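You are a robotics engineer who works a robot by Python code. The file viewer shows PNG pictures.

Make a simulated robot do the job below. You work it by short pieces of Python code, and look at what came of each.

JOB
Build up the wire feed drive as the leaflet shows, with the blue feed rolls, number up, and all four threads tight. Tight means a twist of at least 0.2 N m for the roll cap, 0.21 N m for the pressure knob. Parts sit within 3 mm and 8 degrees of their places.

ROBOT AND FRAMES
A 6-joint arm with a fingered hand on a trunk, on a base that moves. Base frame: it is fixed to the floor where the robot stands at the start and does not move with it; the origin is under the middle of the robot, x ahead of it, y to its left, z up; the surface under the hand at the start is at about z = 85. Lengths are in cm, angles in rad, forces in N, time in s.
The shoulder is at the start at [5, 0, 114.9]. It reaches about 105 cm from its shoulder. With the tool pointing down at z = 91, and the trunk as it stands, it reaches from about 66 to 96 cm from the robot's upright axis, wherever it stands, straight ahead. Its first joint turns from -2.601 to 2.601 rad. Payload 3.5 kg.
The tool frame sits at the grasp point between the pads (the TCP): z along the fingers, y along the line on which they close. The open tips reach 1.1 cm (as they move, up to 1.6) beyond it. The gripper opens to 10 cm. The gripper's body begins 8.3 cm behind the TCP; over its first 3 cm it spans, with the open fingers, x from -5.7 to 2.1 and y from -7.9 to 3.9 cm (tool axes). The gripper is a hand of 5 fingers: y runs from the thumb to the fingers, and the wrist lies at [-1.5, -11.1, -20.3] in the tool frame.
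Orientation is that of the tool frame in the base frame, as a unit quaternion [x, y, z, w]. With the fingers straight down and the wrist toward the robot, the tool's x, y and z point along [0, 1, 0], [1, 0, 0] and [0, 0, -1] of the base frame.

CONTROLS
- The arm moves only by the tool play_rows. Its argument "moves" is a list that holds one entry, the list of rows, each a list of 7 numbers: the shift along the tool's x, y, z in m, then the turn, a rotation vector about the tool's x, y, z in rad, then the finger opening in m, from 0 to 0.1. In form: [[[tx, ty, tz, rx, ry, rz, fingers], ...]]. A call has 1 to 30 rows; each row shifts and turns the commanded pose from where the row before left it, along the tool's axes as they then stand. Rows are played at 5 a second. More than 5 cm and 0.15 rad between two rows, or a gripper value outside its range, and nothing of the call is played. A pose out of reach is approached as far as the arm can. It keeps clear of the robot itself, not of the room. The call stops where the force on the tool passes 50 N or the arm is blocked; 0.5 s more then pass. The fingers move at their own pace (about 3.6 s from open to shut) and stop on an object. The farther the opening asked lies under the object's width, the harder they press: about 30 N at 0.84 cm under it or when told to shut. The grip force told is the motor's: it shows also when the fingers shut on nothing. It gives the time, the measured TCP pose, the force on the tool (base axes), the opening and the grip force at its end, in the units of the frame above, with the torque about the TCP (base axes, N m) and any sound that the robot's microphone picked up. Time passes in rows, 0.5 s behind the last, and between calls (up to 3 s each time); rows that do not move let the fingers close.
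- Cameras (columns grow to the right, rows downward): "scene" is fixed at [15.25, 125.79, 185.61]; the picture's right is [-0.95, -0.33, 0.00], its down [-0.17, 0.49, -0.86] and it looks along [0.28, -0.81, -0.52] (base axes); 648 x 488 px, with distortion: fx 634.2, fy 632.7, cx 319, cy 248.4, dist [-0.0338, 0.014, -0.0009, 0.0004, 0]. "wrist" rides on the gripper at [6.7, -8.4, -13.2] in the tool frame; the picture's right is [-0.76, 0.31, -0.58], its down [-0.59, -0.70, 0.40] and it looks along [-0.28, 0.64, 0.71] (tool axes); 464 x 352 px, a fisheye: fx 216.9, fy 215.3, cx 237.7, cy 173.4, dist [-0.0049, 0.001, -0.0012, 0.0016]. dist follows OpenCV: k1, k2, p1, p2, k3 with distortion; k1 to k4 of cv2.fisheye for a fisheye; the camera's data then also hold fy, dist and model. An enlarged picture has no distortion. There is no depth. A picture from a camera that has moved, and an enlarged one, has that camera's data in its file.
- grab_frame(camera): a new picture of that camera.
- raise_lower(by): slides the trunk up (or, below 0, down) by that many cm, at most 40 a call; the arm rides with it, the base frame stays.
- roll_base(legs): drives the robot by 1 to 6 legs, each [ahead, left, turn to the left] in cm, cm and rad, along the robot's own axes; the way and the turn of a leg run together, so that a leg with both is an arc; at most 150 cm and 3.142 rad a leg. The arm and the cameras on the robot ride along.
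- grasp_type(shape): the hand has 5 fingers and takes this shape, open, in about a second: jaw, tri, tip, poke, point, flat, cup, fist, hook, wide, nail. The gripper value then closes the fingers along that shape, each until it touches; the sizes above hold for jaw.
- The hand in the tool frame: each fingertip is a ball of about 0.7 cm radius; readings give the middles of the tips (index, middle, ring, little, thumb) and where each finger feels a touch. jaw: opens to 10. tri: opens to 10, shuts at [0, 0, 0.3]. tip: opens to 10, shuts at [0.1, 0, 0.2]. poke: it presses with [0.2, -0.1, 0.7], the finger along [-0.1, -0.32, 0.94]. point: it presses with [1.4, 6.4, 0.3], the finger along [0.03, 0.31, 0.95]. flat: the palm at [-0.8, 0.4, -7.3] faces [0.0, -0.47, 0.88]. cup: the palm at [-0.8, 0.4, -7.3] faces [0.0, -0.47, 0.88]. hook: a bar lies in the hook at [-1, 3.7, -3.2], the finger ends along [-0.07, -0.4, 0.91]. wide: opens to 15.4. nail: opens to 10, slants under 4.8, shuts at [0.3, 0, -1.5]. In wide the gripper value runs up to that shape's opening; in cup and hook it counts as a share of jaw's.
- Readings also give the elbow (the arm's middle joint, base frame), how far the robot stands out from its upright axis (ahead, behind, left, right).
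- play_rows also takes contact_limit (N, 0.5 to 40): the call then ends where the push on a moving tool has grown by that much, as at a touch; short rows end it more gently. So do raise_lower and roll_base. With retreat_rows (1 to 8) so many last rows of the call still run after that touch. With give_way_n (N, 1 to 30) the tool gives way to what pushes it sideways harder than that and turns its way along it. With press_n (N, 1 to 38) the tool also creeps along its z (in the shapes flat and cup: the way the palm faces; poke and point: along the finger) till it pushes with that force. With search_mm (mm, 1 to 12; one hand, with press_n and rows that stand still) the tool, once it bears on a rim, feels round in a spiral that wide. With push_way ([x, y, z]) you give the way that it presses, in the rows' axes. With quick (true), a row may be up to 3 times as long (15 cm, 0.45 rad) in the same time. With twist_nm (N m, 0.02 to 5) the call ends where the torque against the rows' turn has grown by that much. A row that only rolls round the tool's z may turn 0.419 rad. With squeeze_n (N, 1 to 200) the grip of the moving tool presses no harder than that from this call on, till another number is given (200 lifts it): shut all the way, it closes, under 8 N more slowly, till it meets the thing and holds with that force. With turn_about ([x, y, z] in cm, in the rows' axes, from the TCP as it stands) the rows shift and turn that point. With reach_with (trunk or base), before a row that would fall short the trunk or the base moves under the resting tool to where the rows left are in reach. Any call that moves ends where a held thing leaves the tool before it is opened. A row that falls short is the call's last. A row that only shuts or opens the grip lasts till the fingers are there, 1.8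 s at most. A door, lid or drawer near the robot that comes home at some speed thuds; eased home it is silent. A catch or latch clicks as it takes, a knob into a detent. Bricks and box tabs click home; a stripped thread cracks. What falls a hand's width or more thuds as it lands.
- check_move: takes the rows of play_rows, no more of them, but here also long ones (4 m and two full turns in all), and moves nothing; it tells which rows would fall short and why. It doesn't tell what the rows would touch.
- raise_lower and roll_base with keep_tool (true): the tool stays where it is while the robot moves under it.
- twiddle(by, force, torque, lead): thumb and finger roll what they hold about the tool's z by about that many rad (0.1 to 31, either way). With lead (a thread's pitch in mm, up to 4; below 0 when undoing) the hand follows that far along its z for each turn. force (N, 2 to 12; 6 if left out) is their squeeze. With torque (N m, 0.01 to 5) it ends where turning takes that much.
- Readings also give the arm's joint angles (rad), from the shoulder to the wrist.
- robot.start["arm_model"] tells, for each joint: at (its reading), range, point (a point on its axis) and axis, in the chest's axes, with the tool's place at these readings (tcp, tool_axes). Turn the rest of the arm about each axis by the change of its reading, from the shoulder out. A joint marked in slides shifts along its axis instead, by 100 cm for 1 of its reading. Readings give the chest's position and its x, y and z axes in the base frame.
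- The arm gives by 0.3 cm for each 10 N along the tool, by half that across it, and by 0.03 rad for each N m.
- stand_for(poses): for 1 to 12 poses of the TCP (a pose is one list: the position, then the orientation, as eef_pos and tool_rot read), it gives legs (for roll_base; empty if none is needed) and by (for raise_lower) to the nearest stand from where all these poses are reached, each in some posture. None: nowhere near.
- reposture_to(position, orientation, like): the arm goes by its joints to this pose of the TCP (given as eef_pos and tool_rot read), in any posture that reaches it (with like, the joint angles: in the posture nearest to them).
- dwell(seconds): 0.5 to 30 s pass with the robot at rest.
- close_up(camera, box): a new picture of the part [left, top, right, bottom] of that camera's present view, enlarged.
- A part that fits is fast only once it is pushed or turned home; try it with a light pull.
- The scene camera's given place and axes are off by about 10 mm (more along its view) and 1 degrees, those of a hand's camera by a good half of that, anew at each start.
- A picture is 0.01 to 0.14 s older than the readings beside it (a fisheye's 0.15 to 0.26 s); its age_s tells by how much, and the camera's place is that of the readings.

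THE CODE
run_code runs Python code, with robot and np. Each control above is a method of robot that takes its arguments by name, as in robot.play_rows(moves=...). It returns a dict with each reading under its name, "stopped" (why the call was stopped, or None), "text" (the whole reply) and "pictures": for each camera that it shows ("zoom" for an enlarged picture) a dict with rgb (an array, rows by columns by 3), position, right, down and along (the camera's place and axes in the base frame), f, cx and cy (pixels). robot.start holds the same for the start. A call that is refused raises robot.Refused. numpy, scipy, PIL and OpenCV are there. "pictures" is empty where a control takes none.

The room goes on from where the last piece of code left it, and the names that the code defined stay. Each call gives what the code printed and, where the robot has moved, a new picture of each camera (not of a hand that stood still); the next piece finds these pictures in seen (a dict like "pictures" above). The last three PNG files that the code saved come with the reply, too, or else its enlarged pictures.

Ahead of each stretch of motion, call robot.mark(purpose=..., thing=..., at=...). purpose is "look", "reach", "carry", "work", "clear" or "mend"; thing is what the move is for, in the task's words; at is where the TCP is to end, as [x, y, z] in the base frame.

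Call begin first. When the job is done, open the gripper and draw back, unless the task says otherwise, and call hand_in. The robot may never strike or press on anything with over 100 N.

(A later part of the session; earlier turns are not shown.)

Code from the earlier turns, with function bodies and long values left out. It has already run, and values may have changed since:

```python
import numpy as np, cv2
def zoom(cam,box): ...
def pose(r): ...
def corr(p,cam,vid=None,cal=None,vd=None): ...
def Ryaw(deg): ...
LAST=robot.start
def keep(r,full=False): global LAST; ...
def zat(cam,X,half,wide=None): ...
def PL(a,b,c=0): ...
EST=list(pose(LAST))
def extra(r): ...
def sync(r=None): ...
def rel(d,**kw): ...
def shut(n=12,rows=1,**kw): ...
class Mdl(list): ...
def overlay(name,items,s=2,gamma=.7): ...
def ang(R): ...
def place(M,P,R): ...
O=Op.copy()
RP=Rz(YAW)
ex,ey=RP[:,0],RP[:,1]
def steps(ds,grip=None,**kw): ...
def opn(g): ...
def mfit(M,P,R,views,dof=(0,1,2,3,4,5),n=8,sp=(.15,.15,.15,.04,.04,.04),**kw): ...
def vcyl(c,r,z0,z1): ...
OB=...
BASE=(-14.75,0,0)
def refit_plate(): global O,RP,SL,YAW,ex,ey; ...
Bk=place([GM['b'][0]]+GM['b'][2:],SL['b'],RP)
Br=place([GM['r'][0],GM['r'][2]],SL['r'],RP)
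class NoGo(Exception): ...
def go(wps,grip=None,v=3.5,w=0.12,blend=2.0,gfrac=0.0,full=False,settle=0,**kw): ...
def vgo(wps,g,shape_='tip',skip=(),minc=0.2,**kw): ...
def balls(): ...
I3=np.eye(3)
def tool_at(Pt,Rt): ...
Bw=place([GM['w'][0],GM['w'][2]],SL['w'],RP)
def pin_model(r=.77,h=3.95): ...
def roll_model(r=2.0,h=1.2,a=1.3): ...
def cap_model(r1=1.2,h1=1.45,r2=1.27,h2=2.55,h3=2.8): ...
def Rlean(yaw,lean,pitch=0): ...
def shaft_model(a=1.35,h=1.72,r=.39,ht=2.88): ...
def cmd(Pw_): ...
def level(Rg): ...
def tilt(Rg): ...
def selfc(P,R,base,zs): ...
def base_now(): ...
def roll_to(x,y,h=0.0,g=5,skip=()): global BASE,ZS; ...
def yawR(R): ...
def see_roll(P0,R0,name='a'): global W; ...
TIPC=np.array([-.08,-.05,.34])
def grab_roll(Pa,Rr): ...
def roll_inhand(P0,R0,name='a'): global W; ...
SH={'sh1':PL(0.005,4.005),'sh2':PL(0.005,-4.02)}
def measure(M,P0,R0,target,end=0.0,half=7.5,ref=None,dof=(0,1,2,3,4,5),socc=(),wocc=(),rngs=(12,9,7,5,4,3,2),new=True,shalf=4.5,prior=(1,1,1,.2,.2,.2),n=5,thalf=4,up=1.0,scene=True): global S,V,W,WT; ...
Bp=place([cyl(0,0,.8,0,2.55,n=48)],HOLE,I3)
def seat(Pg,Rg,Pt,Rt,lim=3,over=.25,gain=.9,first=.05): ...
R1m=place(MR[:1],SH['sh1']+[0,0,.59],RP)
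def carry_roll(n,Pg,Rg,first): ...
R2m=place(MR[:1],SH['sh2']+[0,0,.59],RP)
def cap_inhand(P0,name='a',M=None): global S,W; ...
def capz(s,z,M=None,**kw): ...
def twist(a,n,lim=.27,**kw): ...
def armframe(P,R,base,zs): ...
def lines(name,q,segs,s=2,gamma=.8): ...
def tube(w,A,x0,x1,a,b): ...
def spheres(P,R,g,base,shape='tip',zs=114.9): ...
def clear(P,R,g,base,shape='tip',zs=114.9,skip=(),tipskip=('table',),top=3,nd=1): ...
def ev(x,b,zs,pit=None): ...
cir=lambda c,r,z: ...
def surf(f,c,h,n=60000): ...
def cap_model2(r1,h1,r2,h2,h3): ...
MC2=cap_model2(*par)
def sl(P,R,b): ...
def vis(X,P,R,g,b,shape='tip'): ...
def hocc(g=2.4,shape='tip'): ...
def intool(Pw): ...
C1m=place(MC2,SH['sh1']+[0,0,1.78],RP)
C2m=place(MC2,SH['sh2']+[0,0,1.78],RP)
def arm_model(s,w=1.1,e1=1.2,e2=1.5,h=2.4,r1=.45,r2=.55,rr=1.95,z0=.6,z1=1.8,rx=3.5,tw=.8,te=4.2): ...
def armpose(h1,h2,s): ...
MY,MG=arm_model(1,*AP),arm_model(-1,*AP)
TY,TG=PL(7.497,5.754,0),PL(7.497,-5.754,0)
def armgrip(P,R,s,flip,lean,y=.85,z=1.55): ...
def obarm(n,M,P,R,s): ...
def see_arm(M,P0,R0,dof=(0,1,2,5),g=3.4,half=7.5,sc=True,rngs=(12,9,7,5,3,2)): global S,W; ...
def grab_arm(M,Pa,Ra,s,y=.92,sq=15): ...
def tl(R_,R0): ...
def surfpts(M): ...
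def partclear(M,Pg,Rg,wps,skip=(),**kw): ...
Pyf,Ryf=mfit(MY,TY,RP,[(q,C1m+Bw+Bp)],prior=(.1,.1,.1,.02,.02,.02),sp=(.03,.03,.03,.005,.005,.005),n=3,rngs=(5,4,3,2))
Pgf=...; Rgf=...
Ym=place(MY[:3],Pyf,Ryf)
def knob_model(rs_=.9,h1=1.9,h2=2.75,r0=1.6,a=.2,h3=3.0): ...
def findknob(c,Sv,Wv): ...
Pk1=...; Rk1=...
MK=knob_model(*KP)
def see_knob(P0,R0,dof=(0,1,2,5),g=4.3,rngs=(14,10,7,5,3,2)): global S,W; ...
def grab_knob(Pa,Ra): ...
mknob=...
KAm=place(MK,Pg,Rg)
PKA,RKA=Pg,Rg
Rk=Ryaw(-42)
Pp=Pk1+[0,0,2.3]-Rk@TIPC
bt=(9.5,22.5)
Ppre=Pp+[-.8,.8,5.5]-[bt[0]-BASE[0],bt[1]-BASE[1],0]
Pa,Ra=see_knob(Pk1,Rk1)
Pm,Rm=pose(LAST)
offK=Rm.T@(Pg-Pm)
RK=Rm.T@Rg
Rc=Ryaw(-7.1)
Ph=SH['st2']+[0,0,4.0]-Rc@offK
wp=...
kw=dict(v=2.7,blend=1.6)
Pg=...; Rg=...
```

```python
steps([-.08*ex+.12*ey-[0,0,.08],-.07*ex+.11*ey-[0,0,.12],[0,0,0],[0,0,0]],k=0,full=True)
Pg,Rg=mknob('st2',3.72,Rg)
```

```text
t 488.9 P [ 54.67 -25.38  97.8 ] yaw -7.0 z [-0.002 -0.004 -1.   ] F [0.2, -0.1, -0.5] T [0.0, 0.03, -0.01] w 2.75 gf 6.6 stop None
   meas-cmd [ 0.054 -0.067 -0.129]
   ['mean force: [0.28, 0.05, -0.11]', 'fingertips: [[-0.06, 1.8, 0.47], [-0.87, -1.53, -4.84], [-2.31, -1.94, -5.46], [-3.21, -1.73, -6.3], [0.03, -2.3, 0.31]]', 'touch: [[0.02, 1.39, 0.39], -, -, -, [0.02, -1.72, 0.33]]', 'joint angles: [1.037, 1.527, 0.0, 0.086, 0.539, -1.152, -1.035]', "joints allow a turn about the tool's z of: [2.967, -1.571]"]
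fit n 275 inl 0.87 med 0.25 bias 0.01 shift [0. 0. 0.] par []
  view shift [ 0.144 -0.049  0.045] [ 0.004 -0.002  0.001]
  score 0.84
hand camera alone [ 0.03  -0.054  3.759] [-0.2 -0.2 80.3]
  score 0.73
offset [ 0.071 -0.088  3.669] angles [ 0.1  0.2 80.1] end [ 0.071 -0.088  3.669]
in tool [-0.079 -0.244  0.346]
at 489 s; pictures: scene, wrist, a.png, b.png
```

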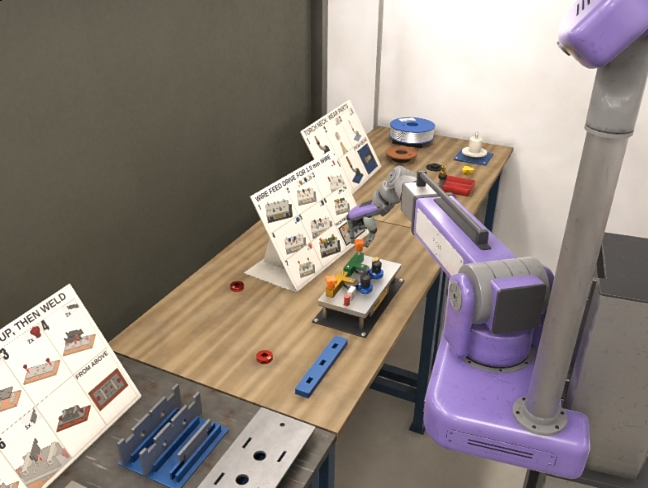

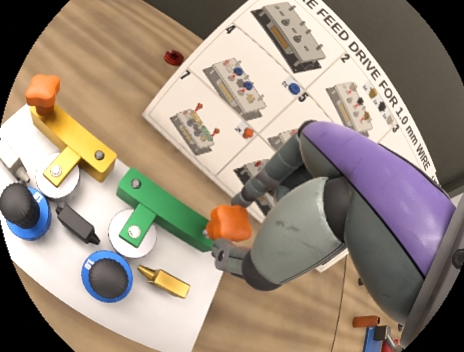

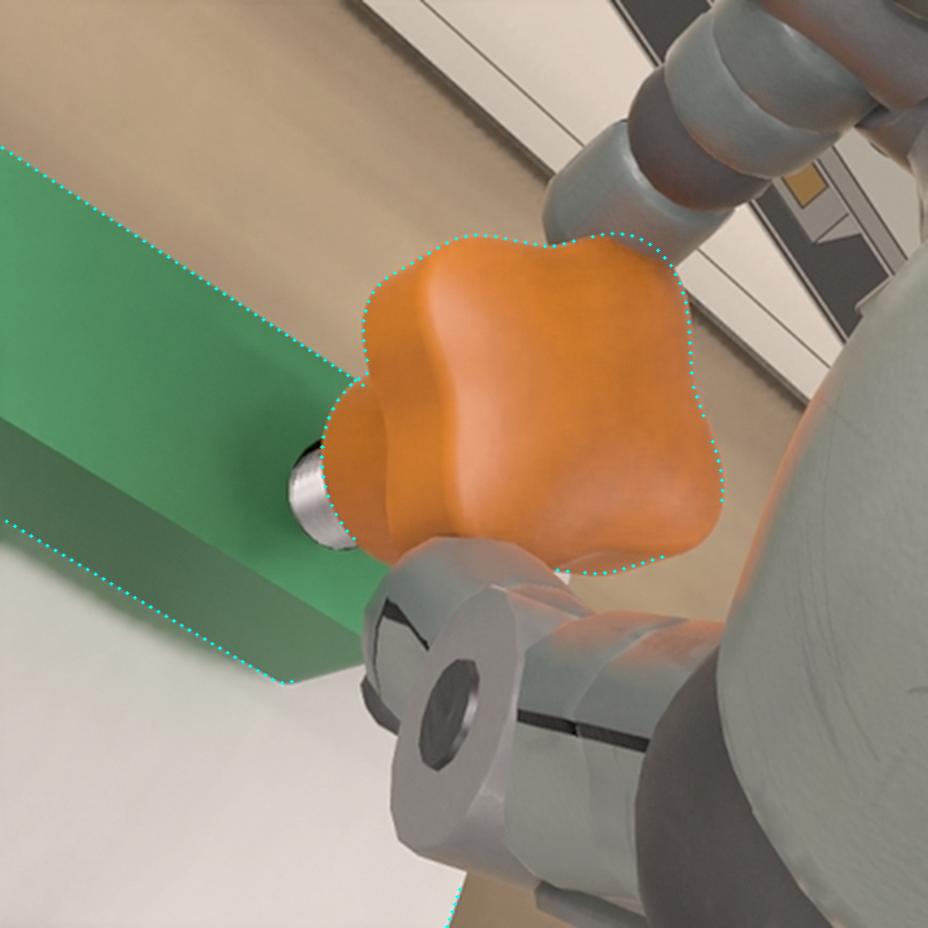

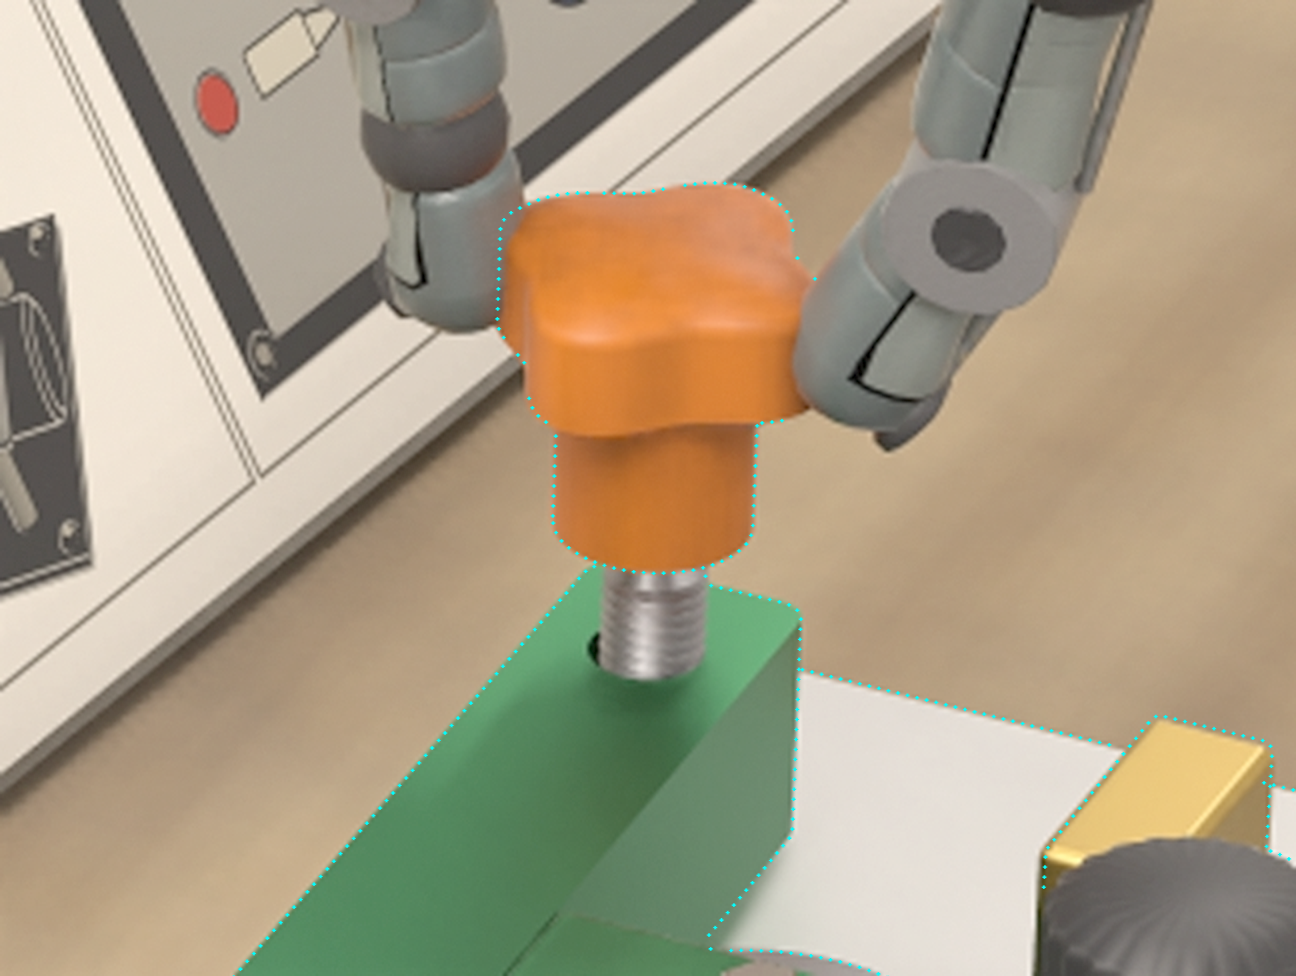

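```python
z0=LAST['eef_pos'][2];zz=Pg[2]-O[2]
steps([-.05*ex+.07*ey-[0,0,.06]]+[[0,0,-.12]]*11,contact_limit=2.5,full=True)
d=z0-LAST['eef_pos'][2];print('went',d)
Pg,Rg=mknob('st2',zz-d,Rg)
```

```text
t 491.4 P [ 54.63 -25.33  96.88] yaw -7.0 z [-0.002 -0.004 -1.   ] F [-0.2, -2.0, -1.2] T [0.0, -0.03, -0.02] w 2.75 gf 6.8 stop stopped in row 10: the force on the tool changed by as much as was asked; the commanded pose now lies on the row's line, as far along as the tool got
   meas-cmd [ 0.055 -0.093  0.331]
   ['fingertips: [[-0.06, 1.8, 0.47], [-0.87, -1.53, -4.84], [-2.33, -1.92, -5.57], [-3.21, -1.73, -6.3], [0.03, -2.3, 0.31]]', 'touch: [[-0.03, 1.39, 0.42], -, -, -, [0.07, -1.71, 0.3]]', 'joint angles: [1.037, 1.511, 0.0, 0.084, 0.545, -1.138, -1.045]', "joints allow a turn about the tool's z of: [2.967, -1.571]", "stopped in row 10: the force on the tool changed by as much as was asked; the commanded pose now lies on the row's line, as far along as the tool got"]
went 0.9200000000000017
fit n 278 inl 0.88 med 0.27 bias -0.01 shift [0. 0. 0.] par []
  view shift [ 0.015 -0.042  0.028] [ 0.003 -0.002  0.002]
  score 0.86
hand camera alone [-0.053  0.016  2.843] [ 0.1 -0.7 80.4]
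  score 0.70
offset [-0.009 -0.024  2.74 ] angles [ 0.2 -0.3 79.9] end [-0.009 -0.024  2.74 ]
in tool [-0.07  -0.149  0.332]
at 491 s; pictures: scene, wrist, a.png, b.png
```

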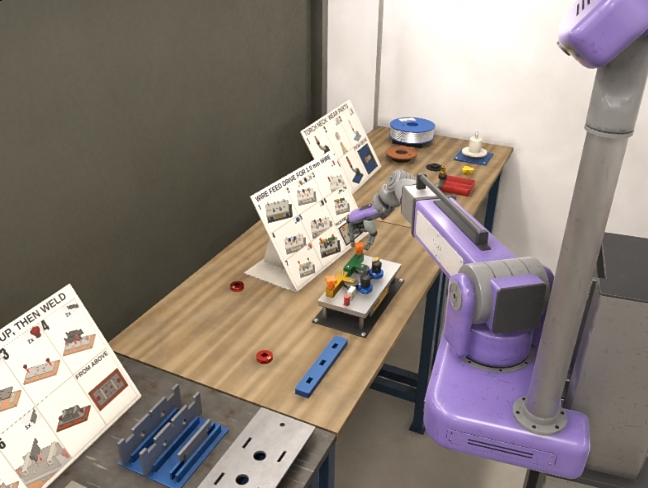

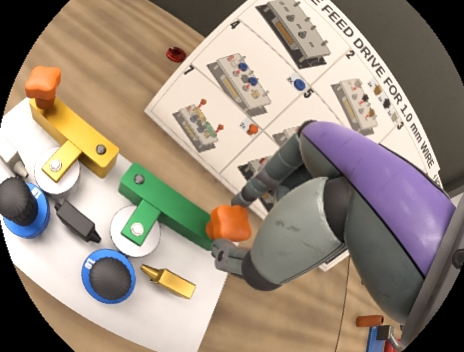

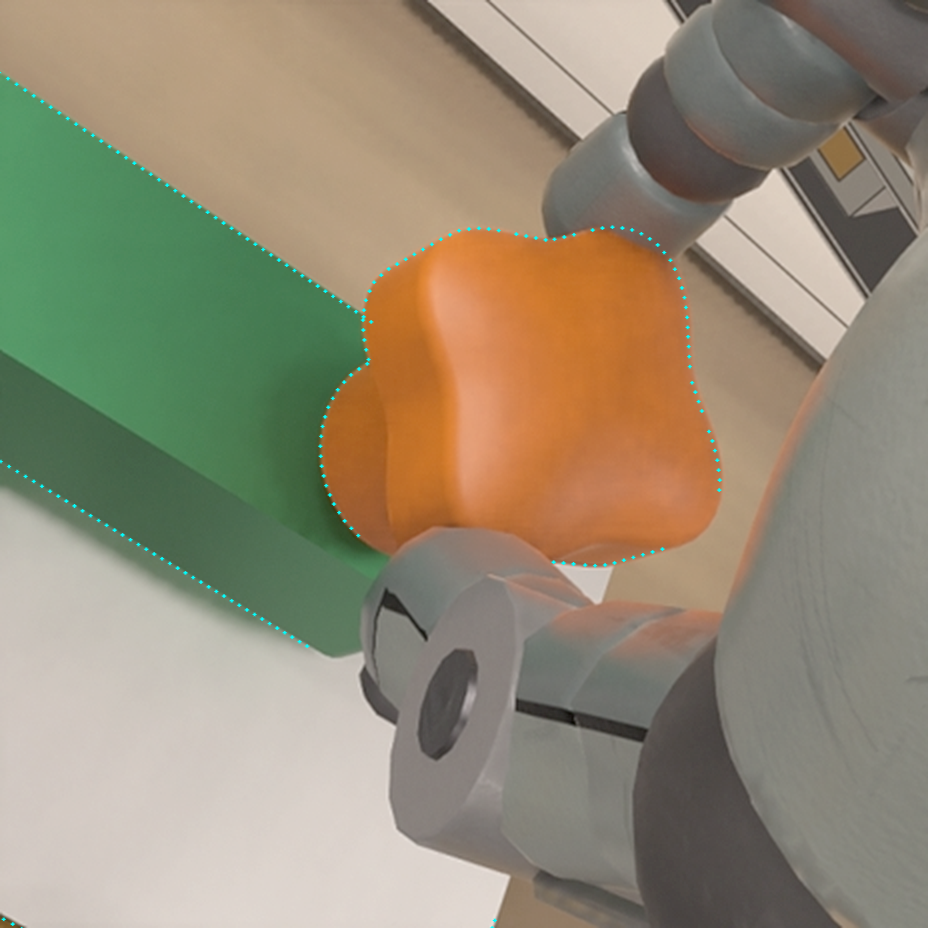

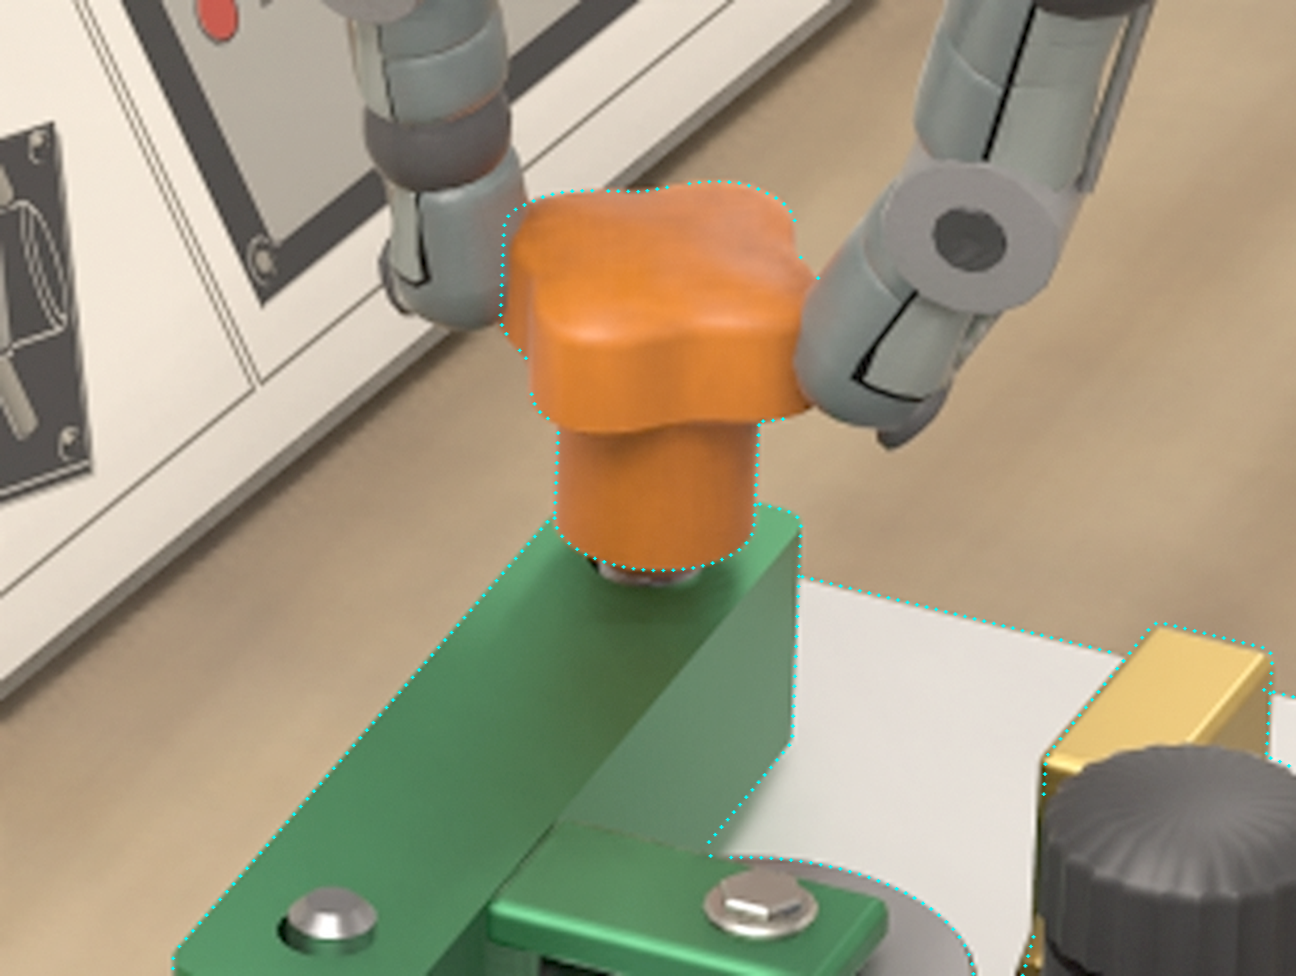

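```python
robot.mark(purpose='work',thing='second pressure knob',at=[float(x) for x in EST[0]-[0,0,.4]])
r=robot.twiddle(by=18,force=8,torque=0.08,lead=2.3);sync(r);GRIP=3.5
Pg,Rg=mknob('st2',2.35,pr=.2)
```

```text
t 533.3 P [ 54.68 -25.38  96.63] yaw -7.0 z [-0.002 -0.004 -1.   ] F [0.0, 0.0, -0.2] T [0.0, -0.03, 0.0] w 3.67 gf 0.1 stop the twist at the wrist rose to the torque asked for
   ['fingertips: [[-0.05, 2.21, 0.4], [-0.84, -1.33, -3.83], [-2.26, -1.68, -4.39], [-3.27, -1.69, -5.34], [0.0, -2.72, 0.16]]', 'joint angles: [1.037, 1.503, 0.0, 0.086, 0.546, -1.131, -1.049]', 'fingers rolled: 14.399', 'strokes: 21', 'stopped: the twist at the wrist rose to the torque asked for']
fit n 279 inl 0.88 med 0.27 bias -0.03 shift [0. 0. 0.] par []
  view shift [0.054 0.046 0.048] [ 0.003 -0.001  0.002]
  score 0.91
hand camera alone [-0.045  0.01   2.369] [ 0.2 -0.2 35. ]
  score 0.83
offset [-0.005 -0.018  2.289] angles [ 0.6  0.1 35.6] end [-0.005 -0.018  2.289]
in tool [-0.128 -0.22   0.552]
at 533 s; pictures: scene, wrist, a.png, b.png
```

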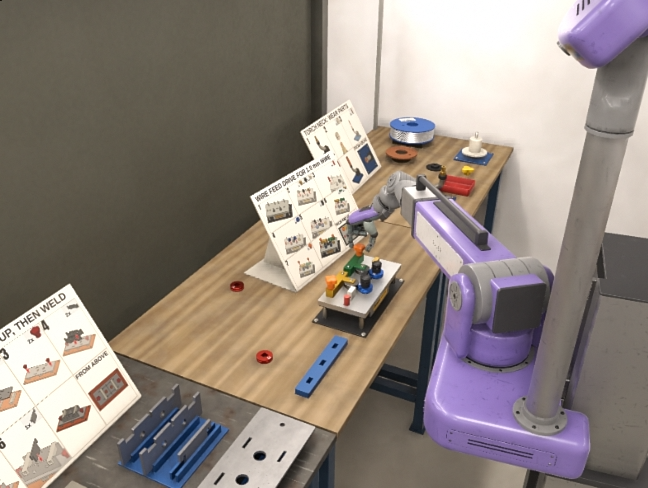

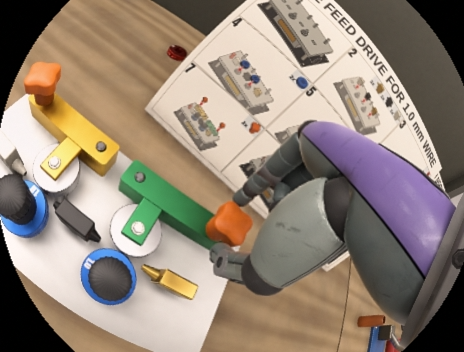

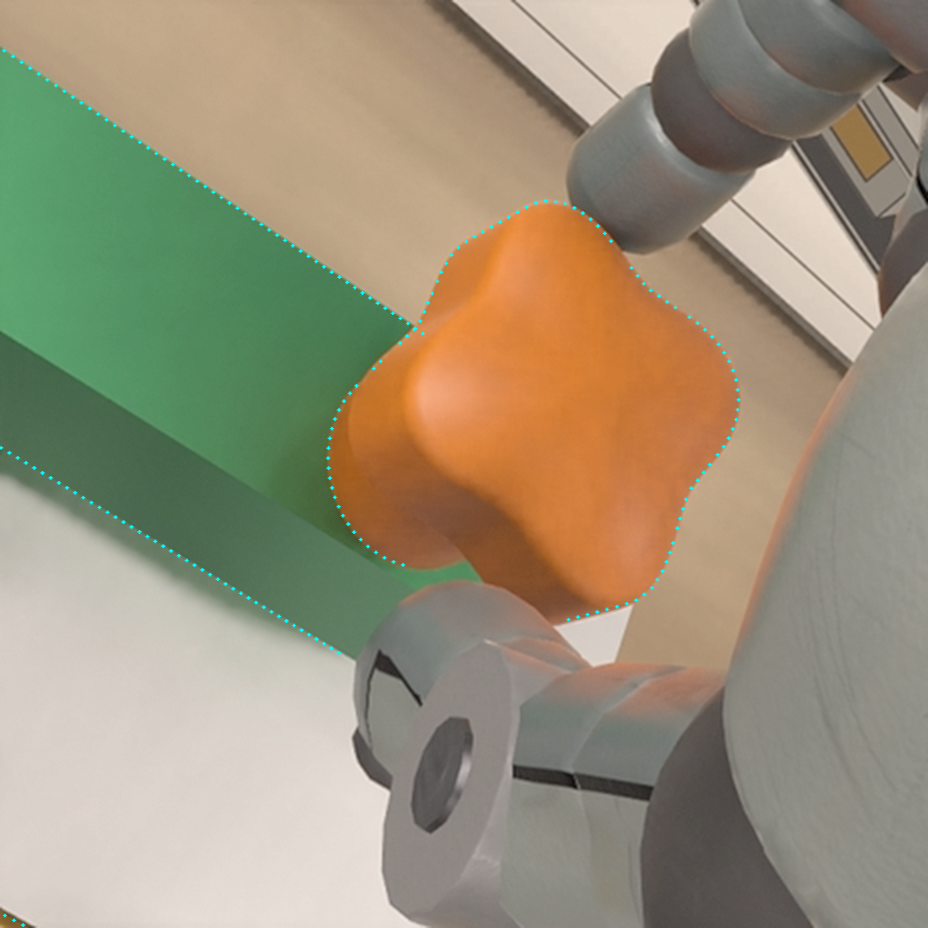

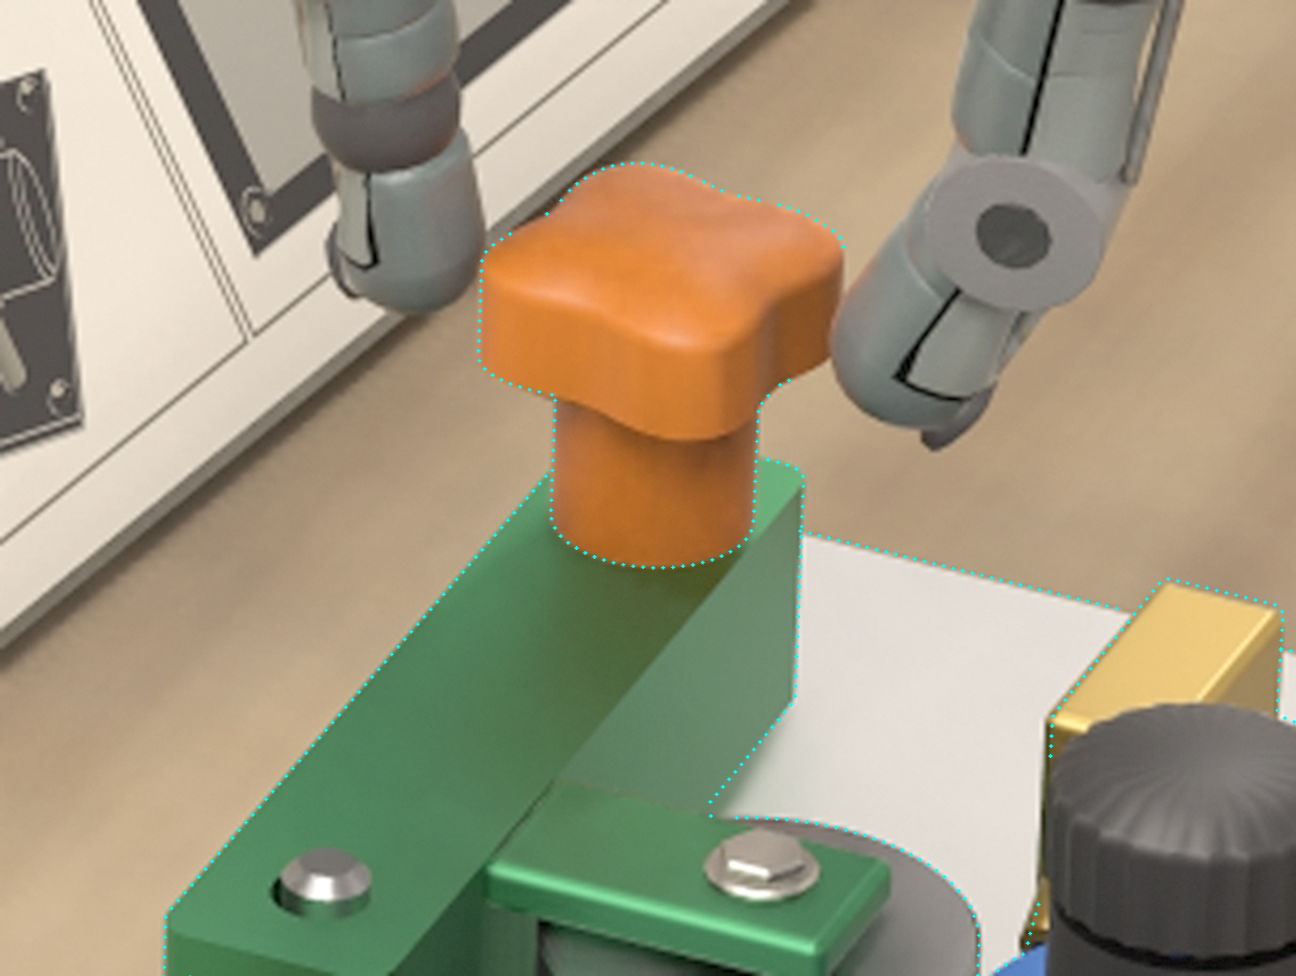

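```python
steps([EST[1]@[-.05,-.06,.2]],k=0)
shut(25,rows=2)
twist(.035,20,.28)
r=robot.dwell(seconds=0.5);keep(r);extra(r)
Pg,Rg=mknob('st2',2.3,pr=.2)
```

```text
t 534.0 P [ 54.6  -25.35  96.33] yaw -7.0 z [-0.002 -0.004 -1.   ] F [-0.5, 0.8, -0.2] T [0.0, 0.0, 0.0] w 3.78 gf 0.1 stop None
   meas-cmd [-0.014  0.073 -0.1  ]
t 535.7 P [ 54.58 -25.38  96.34] yaw -7.1 z [-0.002 -0.004 -1.   ] F [0.5, -0.5, 1.0] T [0.01, 0.03, -0.08] w 2.22 gf 24.9 stop None
   meas-cmd [-0.034  0.043 -0.09 ]
   ['mean force: [-0.2, -0.17, 0.22]', 'fingertips: [[-0.07, 1.71, 0.35], [-0.79, -1.63, -4.35], [-2.36, -1.85, -4.96], [-3.12, -1.67, -5.97], [0.13, -2.23, 0.28]]', 'touch: [[0.04, 1.41, 0.38], -, -, -, [-0.01, -1.65, 0.31]]', 'joint angles: [1.037, 1.499, 0.0, 0.086, 0.545, -1.127, -1.049]', "joints allow a turn about the tool's z of: [2.967, -1.571]"]
t 539.3 P [ 54.61 -25.35  96.35] yaw -26.1 z [-0.002  0.003 -1.   ] F [0.0, 1.4, -0.2] T [-0.02, 0.0, 0.31] w 2.01 gf 24.8 stop stopped in row 11: the torque grew by the amount asked; the commanded pose is now the measured one
   meas-cmd [-0.001  0.069 -0.071]
   ['fingertips: [[0.22, 1.71, 0.45], [-0.77, -1.47, -4.96], [-2.29, -2.07, -5.36], [-3.17, -1.71, -6.15], [-0.34, -2.17, 0.35]]', 'touch: [[0.15, 1.27, 0.38], -, -, -, [-0.25, -1.7, 0.33]]', 'joint angles: [0.993, 1.496, 0.0, 0.058, 0.38, -0.955, -0.663]', "joints allow a turn about the tool's z of: [2.618, -1.92]", 'stopped in row 11: the torque grew by the amount asked; the commanded pose is now the measured one']
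t 539.8 P [ 54.59 -25.4   96.35] yaw -26.0 z [-0.002  0.003 -1.   ] F [-1.1, -0.2, -1.6] T [0.01, 0.0, 0.32] w 2.02 gf 25.0 stop None
   ['mean force: [-0.73, 0.12, 0.12]', 'fingertips: [[0.22, 1.71, 0.45], [-0.77, -1.47, -4.96], [-2.29, -2.07, -5.36], [-3.17, -1.71, -6.15], [-0.23, -2.22, 0.3]]', 'touch: [[0.05, 1.27, 0.42], -, -, -, [-0.24, -1.73, 0.25]]', 'joint angles: [0.993, 1.496, 0.0, 0.058, 0.382, -0.956, -0.663]']
fit n 222 inl 0.76 med 0.48 bias 0.0 shift [0. 0. 0.] par []
  view shift [ 0.051 -0.112 -0.046] [0.001 0.001 0.002]
  score 0.88
hand camera alone [-0.025  0.003  2.332] [ 0.1 -0.2 29.1]
  score 0.81
offset [-0.003 -0.019  2.279] angles [ 0.5 -0.1 29.6] end [-0.003 -0.019  2.279]
in tool [-0.037 -0.175  0.19 ]
at 540 s; pictures: scene, wrist, a.png, b.png
```

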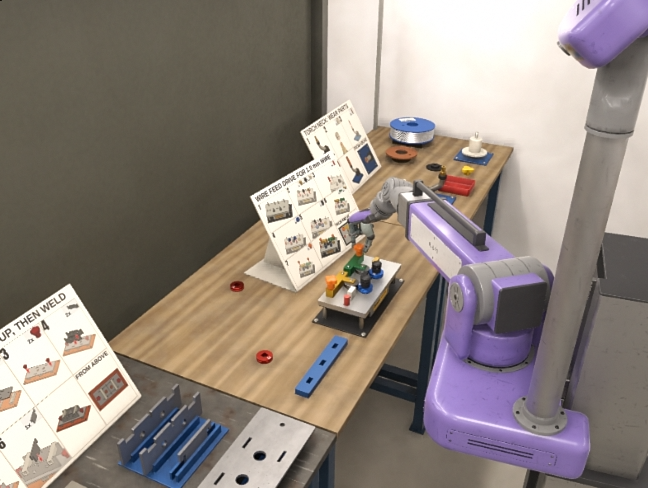

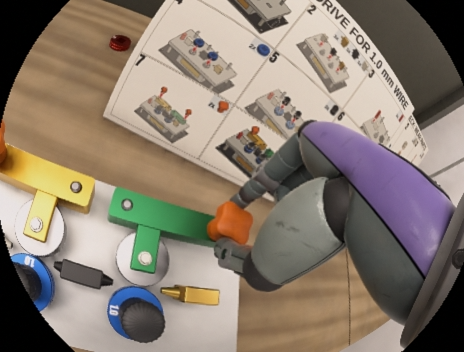

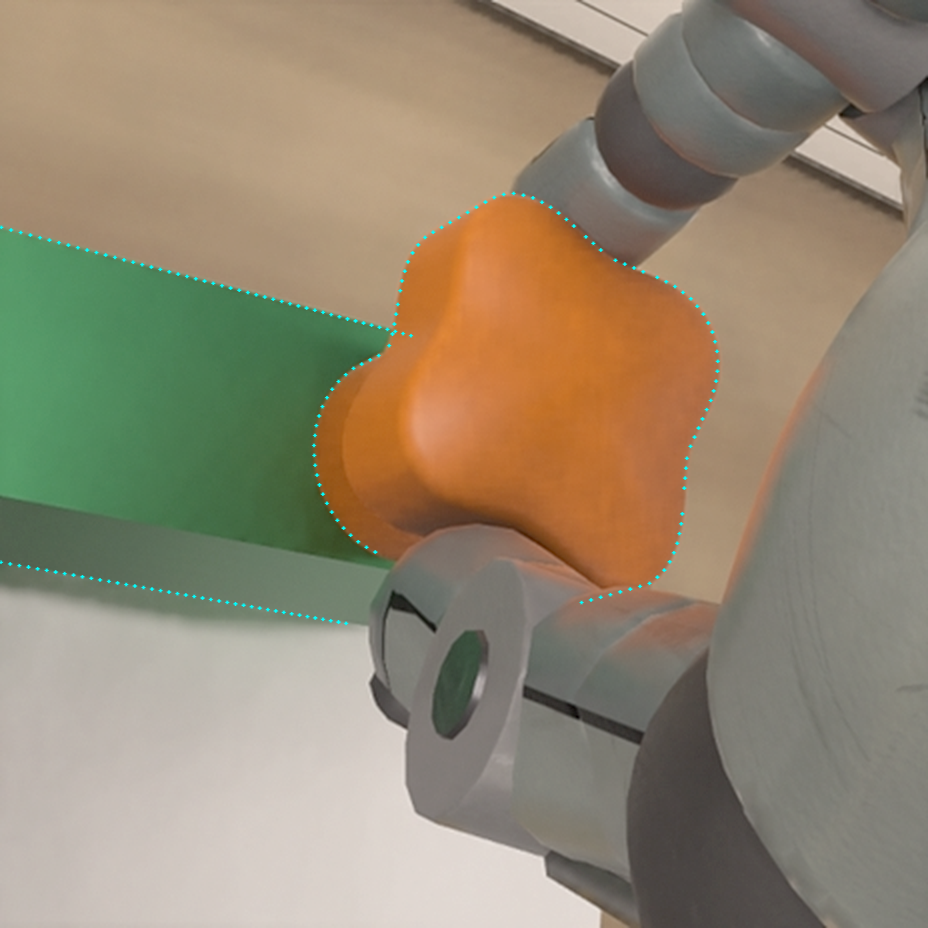

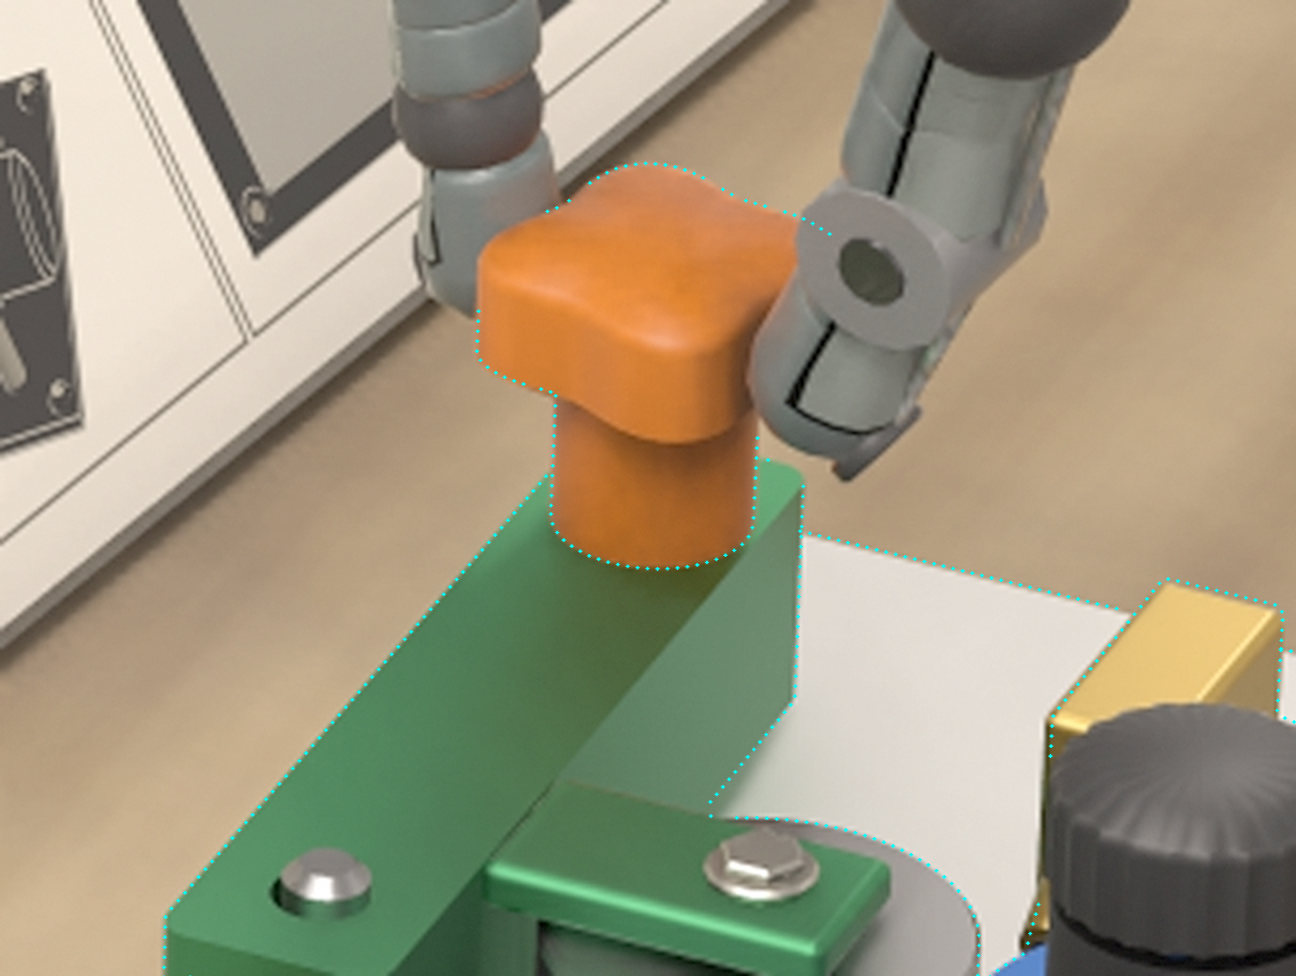

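```python
PKB,RKB=Pg,Rg;OB['knobB']=vcyl(SH['st2'],1.7,O[2]+2.3,O[2]+5.35)
Pe=np.array([50,-29,112.])
robot.mark(purpose='clear',thing='wire feed drive',at=[float(x) for x in Pe])
opn(4.6)
vgo([(EST[0]+[0,0,5],None),(Pe,None)],5,skip=('knobB','st2'),v=3,blend=1.5,grip=8,gfrac=.3,settle=2,full=True)
Sf=zat('scene',PL(3,0,1),9);Wf=zat('wrist',PL(3,1,2),17)
overlay('a.png',[(Sf,[])],gamma=.9);overlay('b.png',[(Wf,[])],s=3,gamma=.9);overlay('c.png',[(zoom('scene',[312,212,372,257]),[])],gamma=1)
q=corr(Sf,'scene')
for n,M,P_,R_,T,oc in (('capA',MC2,SH['sh1']+[0,0,1.78],RP,SH['sh1'],[]),('capB',MC2,SH['sh2']+[0,0,1.78],RP,SH['sh2'],[]),('knobA',MK,PKA,RKA,SH['st1'],[]),('knobB',MK,PKB,RKB,SH['st2'],[]),('yellow',MY,Pyf,Ryf,TY,C1m+Bw+Bp+KAm),('green',MG,Pgf,Rgf,TG,C1m+Bk+Ym+place(MK,PKB,RKB))):
    P2,R2=mfit(M,P_,R_,[(q,oc)],prior=(.03,.03,.2,.02,.02,.1),sp=(.02,.02,.03,.005,.005,.005),n=2,rngs=(4,3,2));print(n,RP.T@(P2-T),ang(R2))
for n,B,oc in (('black',Bk,C1m),('brass',Br,C2m),('white',Bw,Bp),('pin',Bp,[]),('roll1',R1m,C1m),('roll2',R2m,C2m+C1m)):
    c=np.vstack(B).mean(0);P2,R2=mfit(Mdl([m-c for m in B]),c,I3,[(q,oc)],prior=(.05,.05,.2,.02,.02,.02),sp=(.02,.02,.03,.005,.005,.005),n=2,rngs=(4,3,2));print(n,'moved since seating',RP.T@(P2-c),tl(R2,I3),'z range',(np.vstack(B)[:,2].min()-O[2]).round(2),(np.vstack(B)[:,2].max()-O[2]).round(2))
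```

```text
t 542.2 P [ 54.59 -25.34  96.32] yaw -26.8 z [ 0.001  0.003 -1.   ] F [0.8, 0.1, -1.1] T [0.03, 0.01, -0.03] w 5.44 gf 0.0 stop None
   meas-cmd [-0.02  0.01 -0.03]
q min [ 1.    1.51  0.06  0.36 -1.26 -0.65] max [ 1.11  1.78  0.08  0.38 -0.97 -0.63] step [0.03 0.05 0.01 0.01 0.05 0.02] ok True
clear [(2.5, 'gbrass', 'ttip', 0), (2.8, 'garm', 'ttip', 0), (3.6, 'garmr', 'ttip', 0), (4.9, 'capB', 'ttip', 1)] 8 rows
t 545.2 P [ 50.09 -28.8  112.01] yaw -26.8 z [ 0.001  0.003 -1.   ] F [0.3, 0.0, -0.4] T [-0.01, 0.04, 0.01] w 7.99 gf 0.0 stop None
   meas-cmd [0.09 0.2  0.01]
   ['mean force: [-0.64, -0.17, 0.18]', 'fingertips: [[0.0, 4.65, 0.23], [-0.97, -1.2, -3.16], [-2.39, -1.66, -4.19], [-3.29, -1.6, -4.9], [0.01, -4.69, 0.23]]', 'joint angles: [1.1, 1.782, 0.0, 0.075, 0.379, -1.258, -0.646]', "joints allow a turn about the tool's z of: [2.269, -0.524]"]
  score 0.74
capA [-0.009  0.006  1.777] [-0.   0.3  2.4]
  score 0.83
capB [0.006 0.002 1.751] [-0.1  0.3 -1.7]
  score 0.91
knobA [ 0.021 -0.018  2.292] [ 0.3 -0.4 80.6]
  score 0.72
knobB [ 0.007 -0.016  2.297] [ 0.3  0.1 29.9]
  score 0.83
yellow [-0.039 -0.012  0.02 ] [-0.   0.   0.8]
  score 0.89
green [ 0.045  0.013 -0.01 ] [0.1 0.2 0.1]
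  score 0.82
black moved since seating [ 0.016 -0.019 -0.042] [ 0.34  0.14 -0.46] z range 0.0 2.79
  score 0.78
brass moved since seating [ 0.043  0.003 -0.016] [ 1.25  0.45 -1.19] z range 0.0 2.79
  score 0.89
white moved since seating [0.027 0.071 0.039] [-0.    0.83 -0.15] z range 0.0 2.79
  score 0.88
pin moved since seating [-0.017 -0.005 -0.029] [ 0.2   0.46 -0.03] z range 0.0 2.55
  score 0.86
roll1 moved since seating [ 0.011 -0.017 -0.015] [ 0.11  0.2  -0.42] z range 0.59 1.8
  score 0.92
roll2 moved since seating [ 0.033  0.015 -0.03 ] [-0.37 -0.17 -0.01] z range 0.59 1.8
at 545 s; pictures: scene, wrist, a.png, b.png, c.png
```

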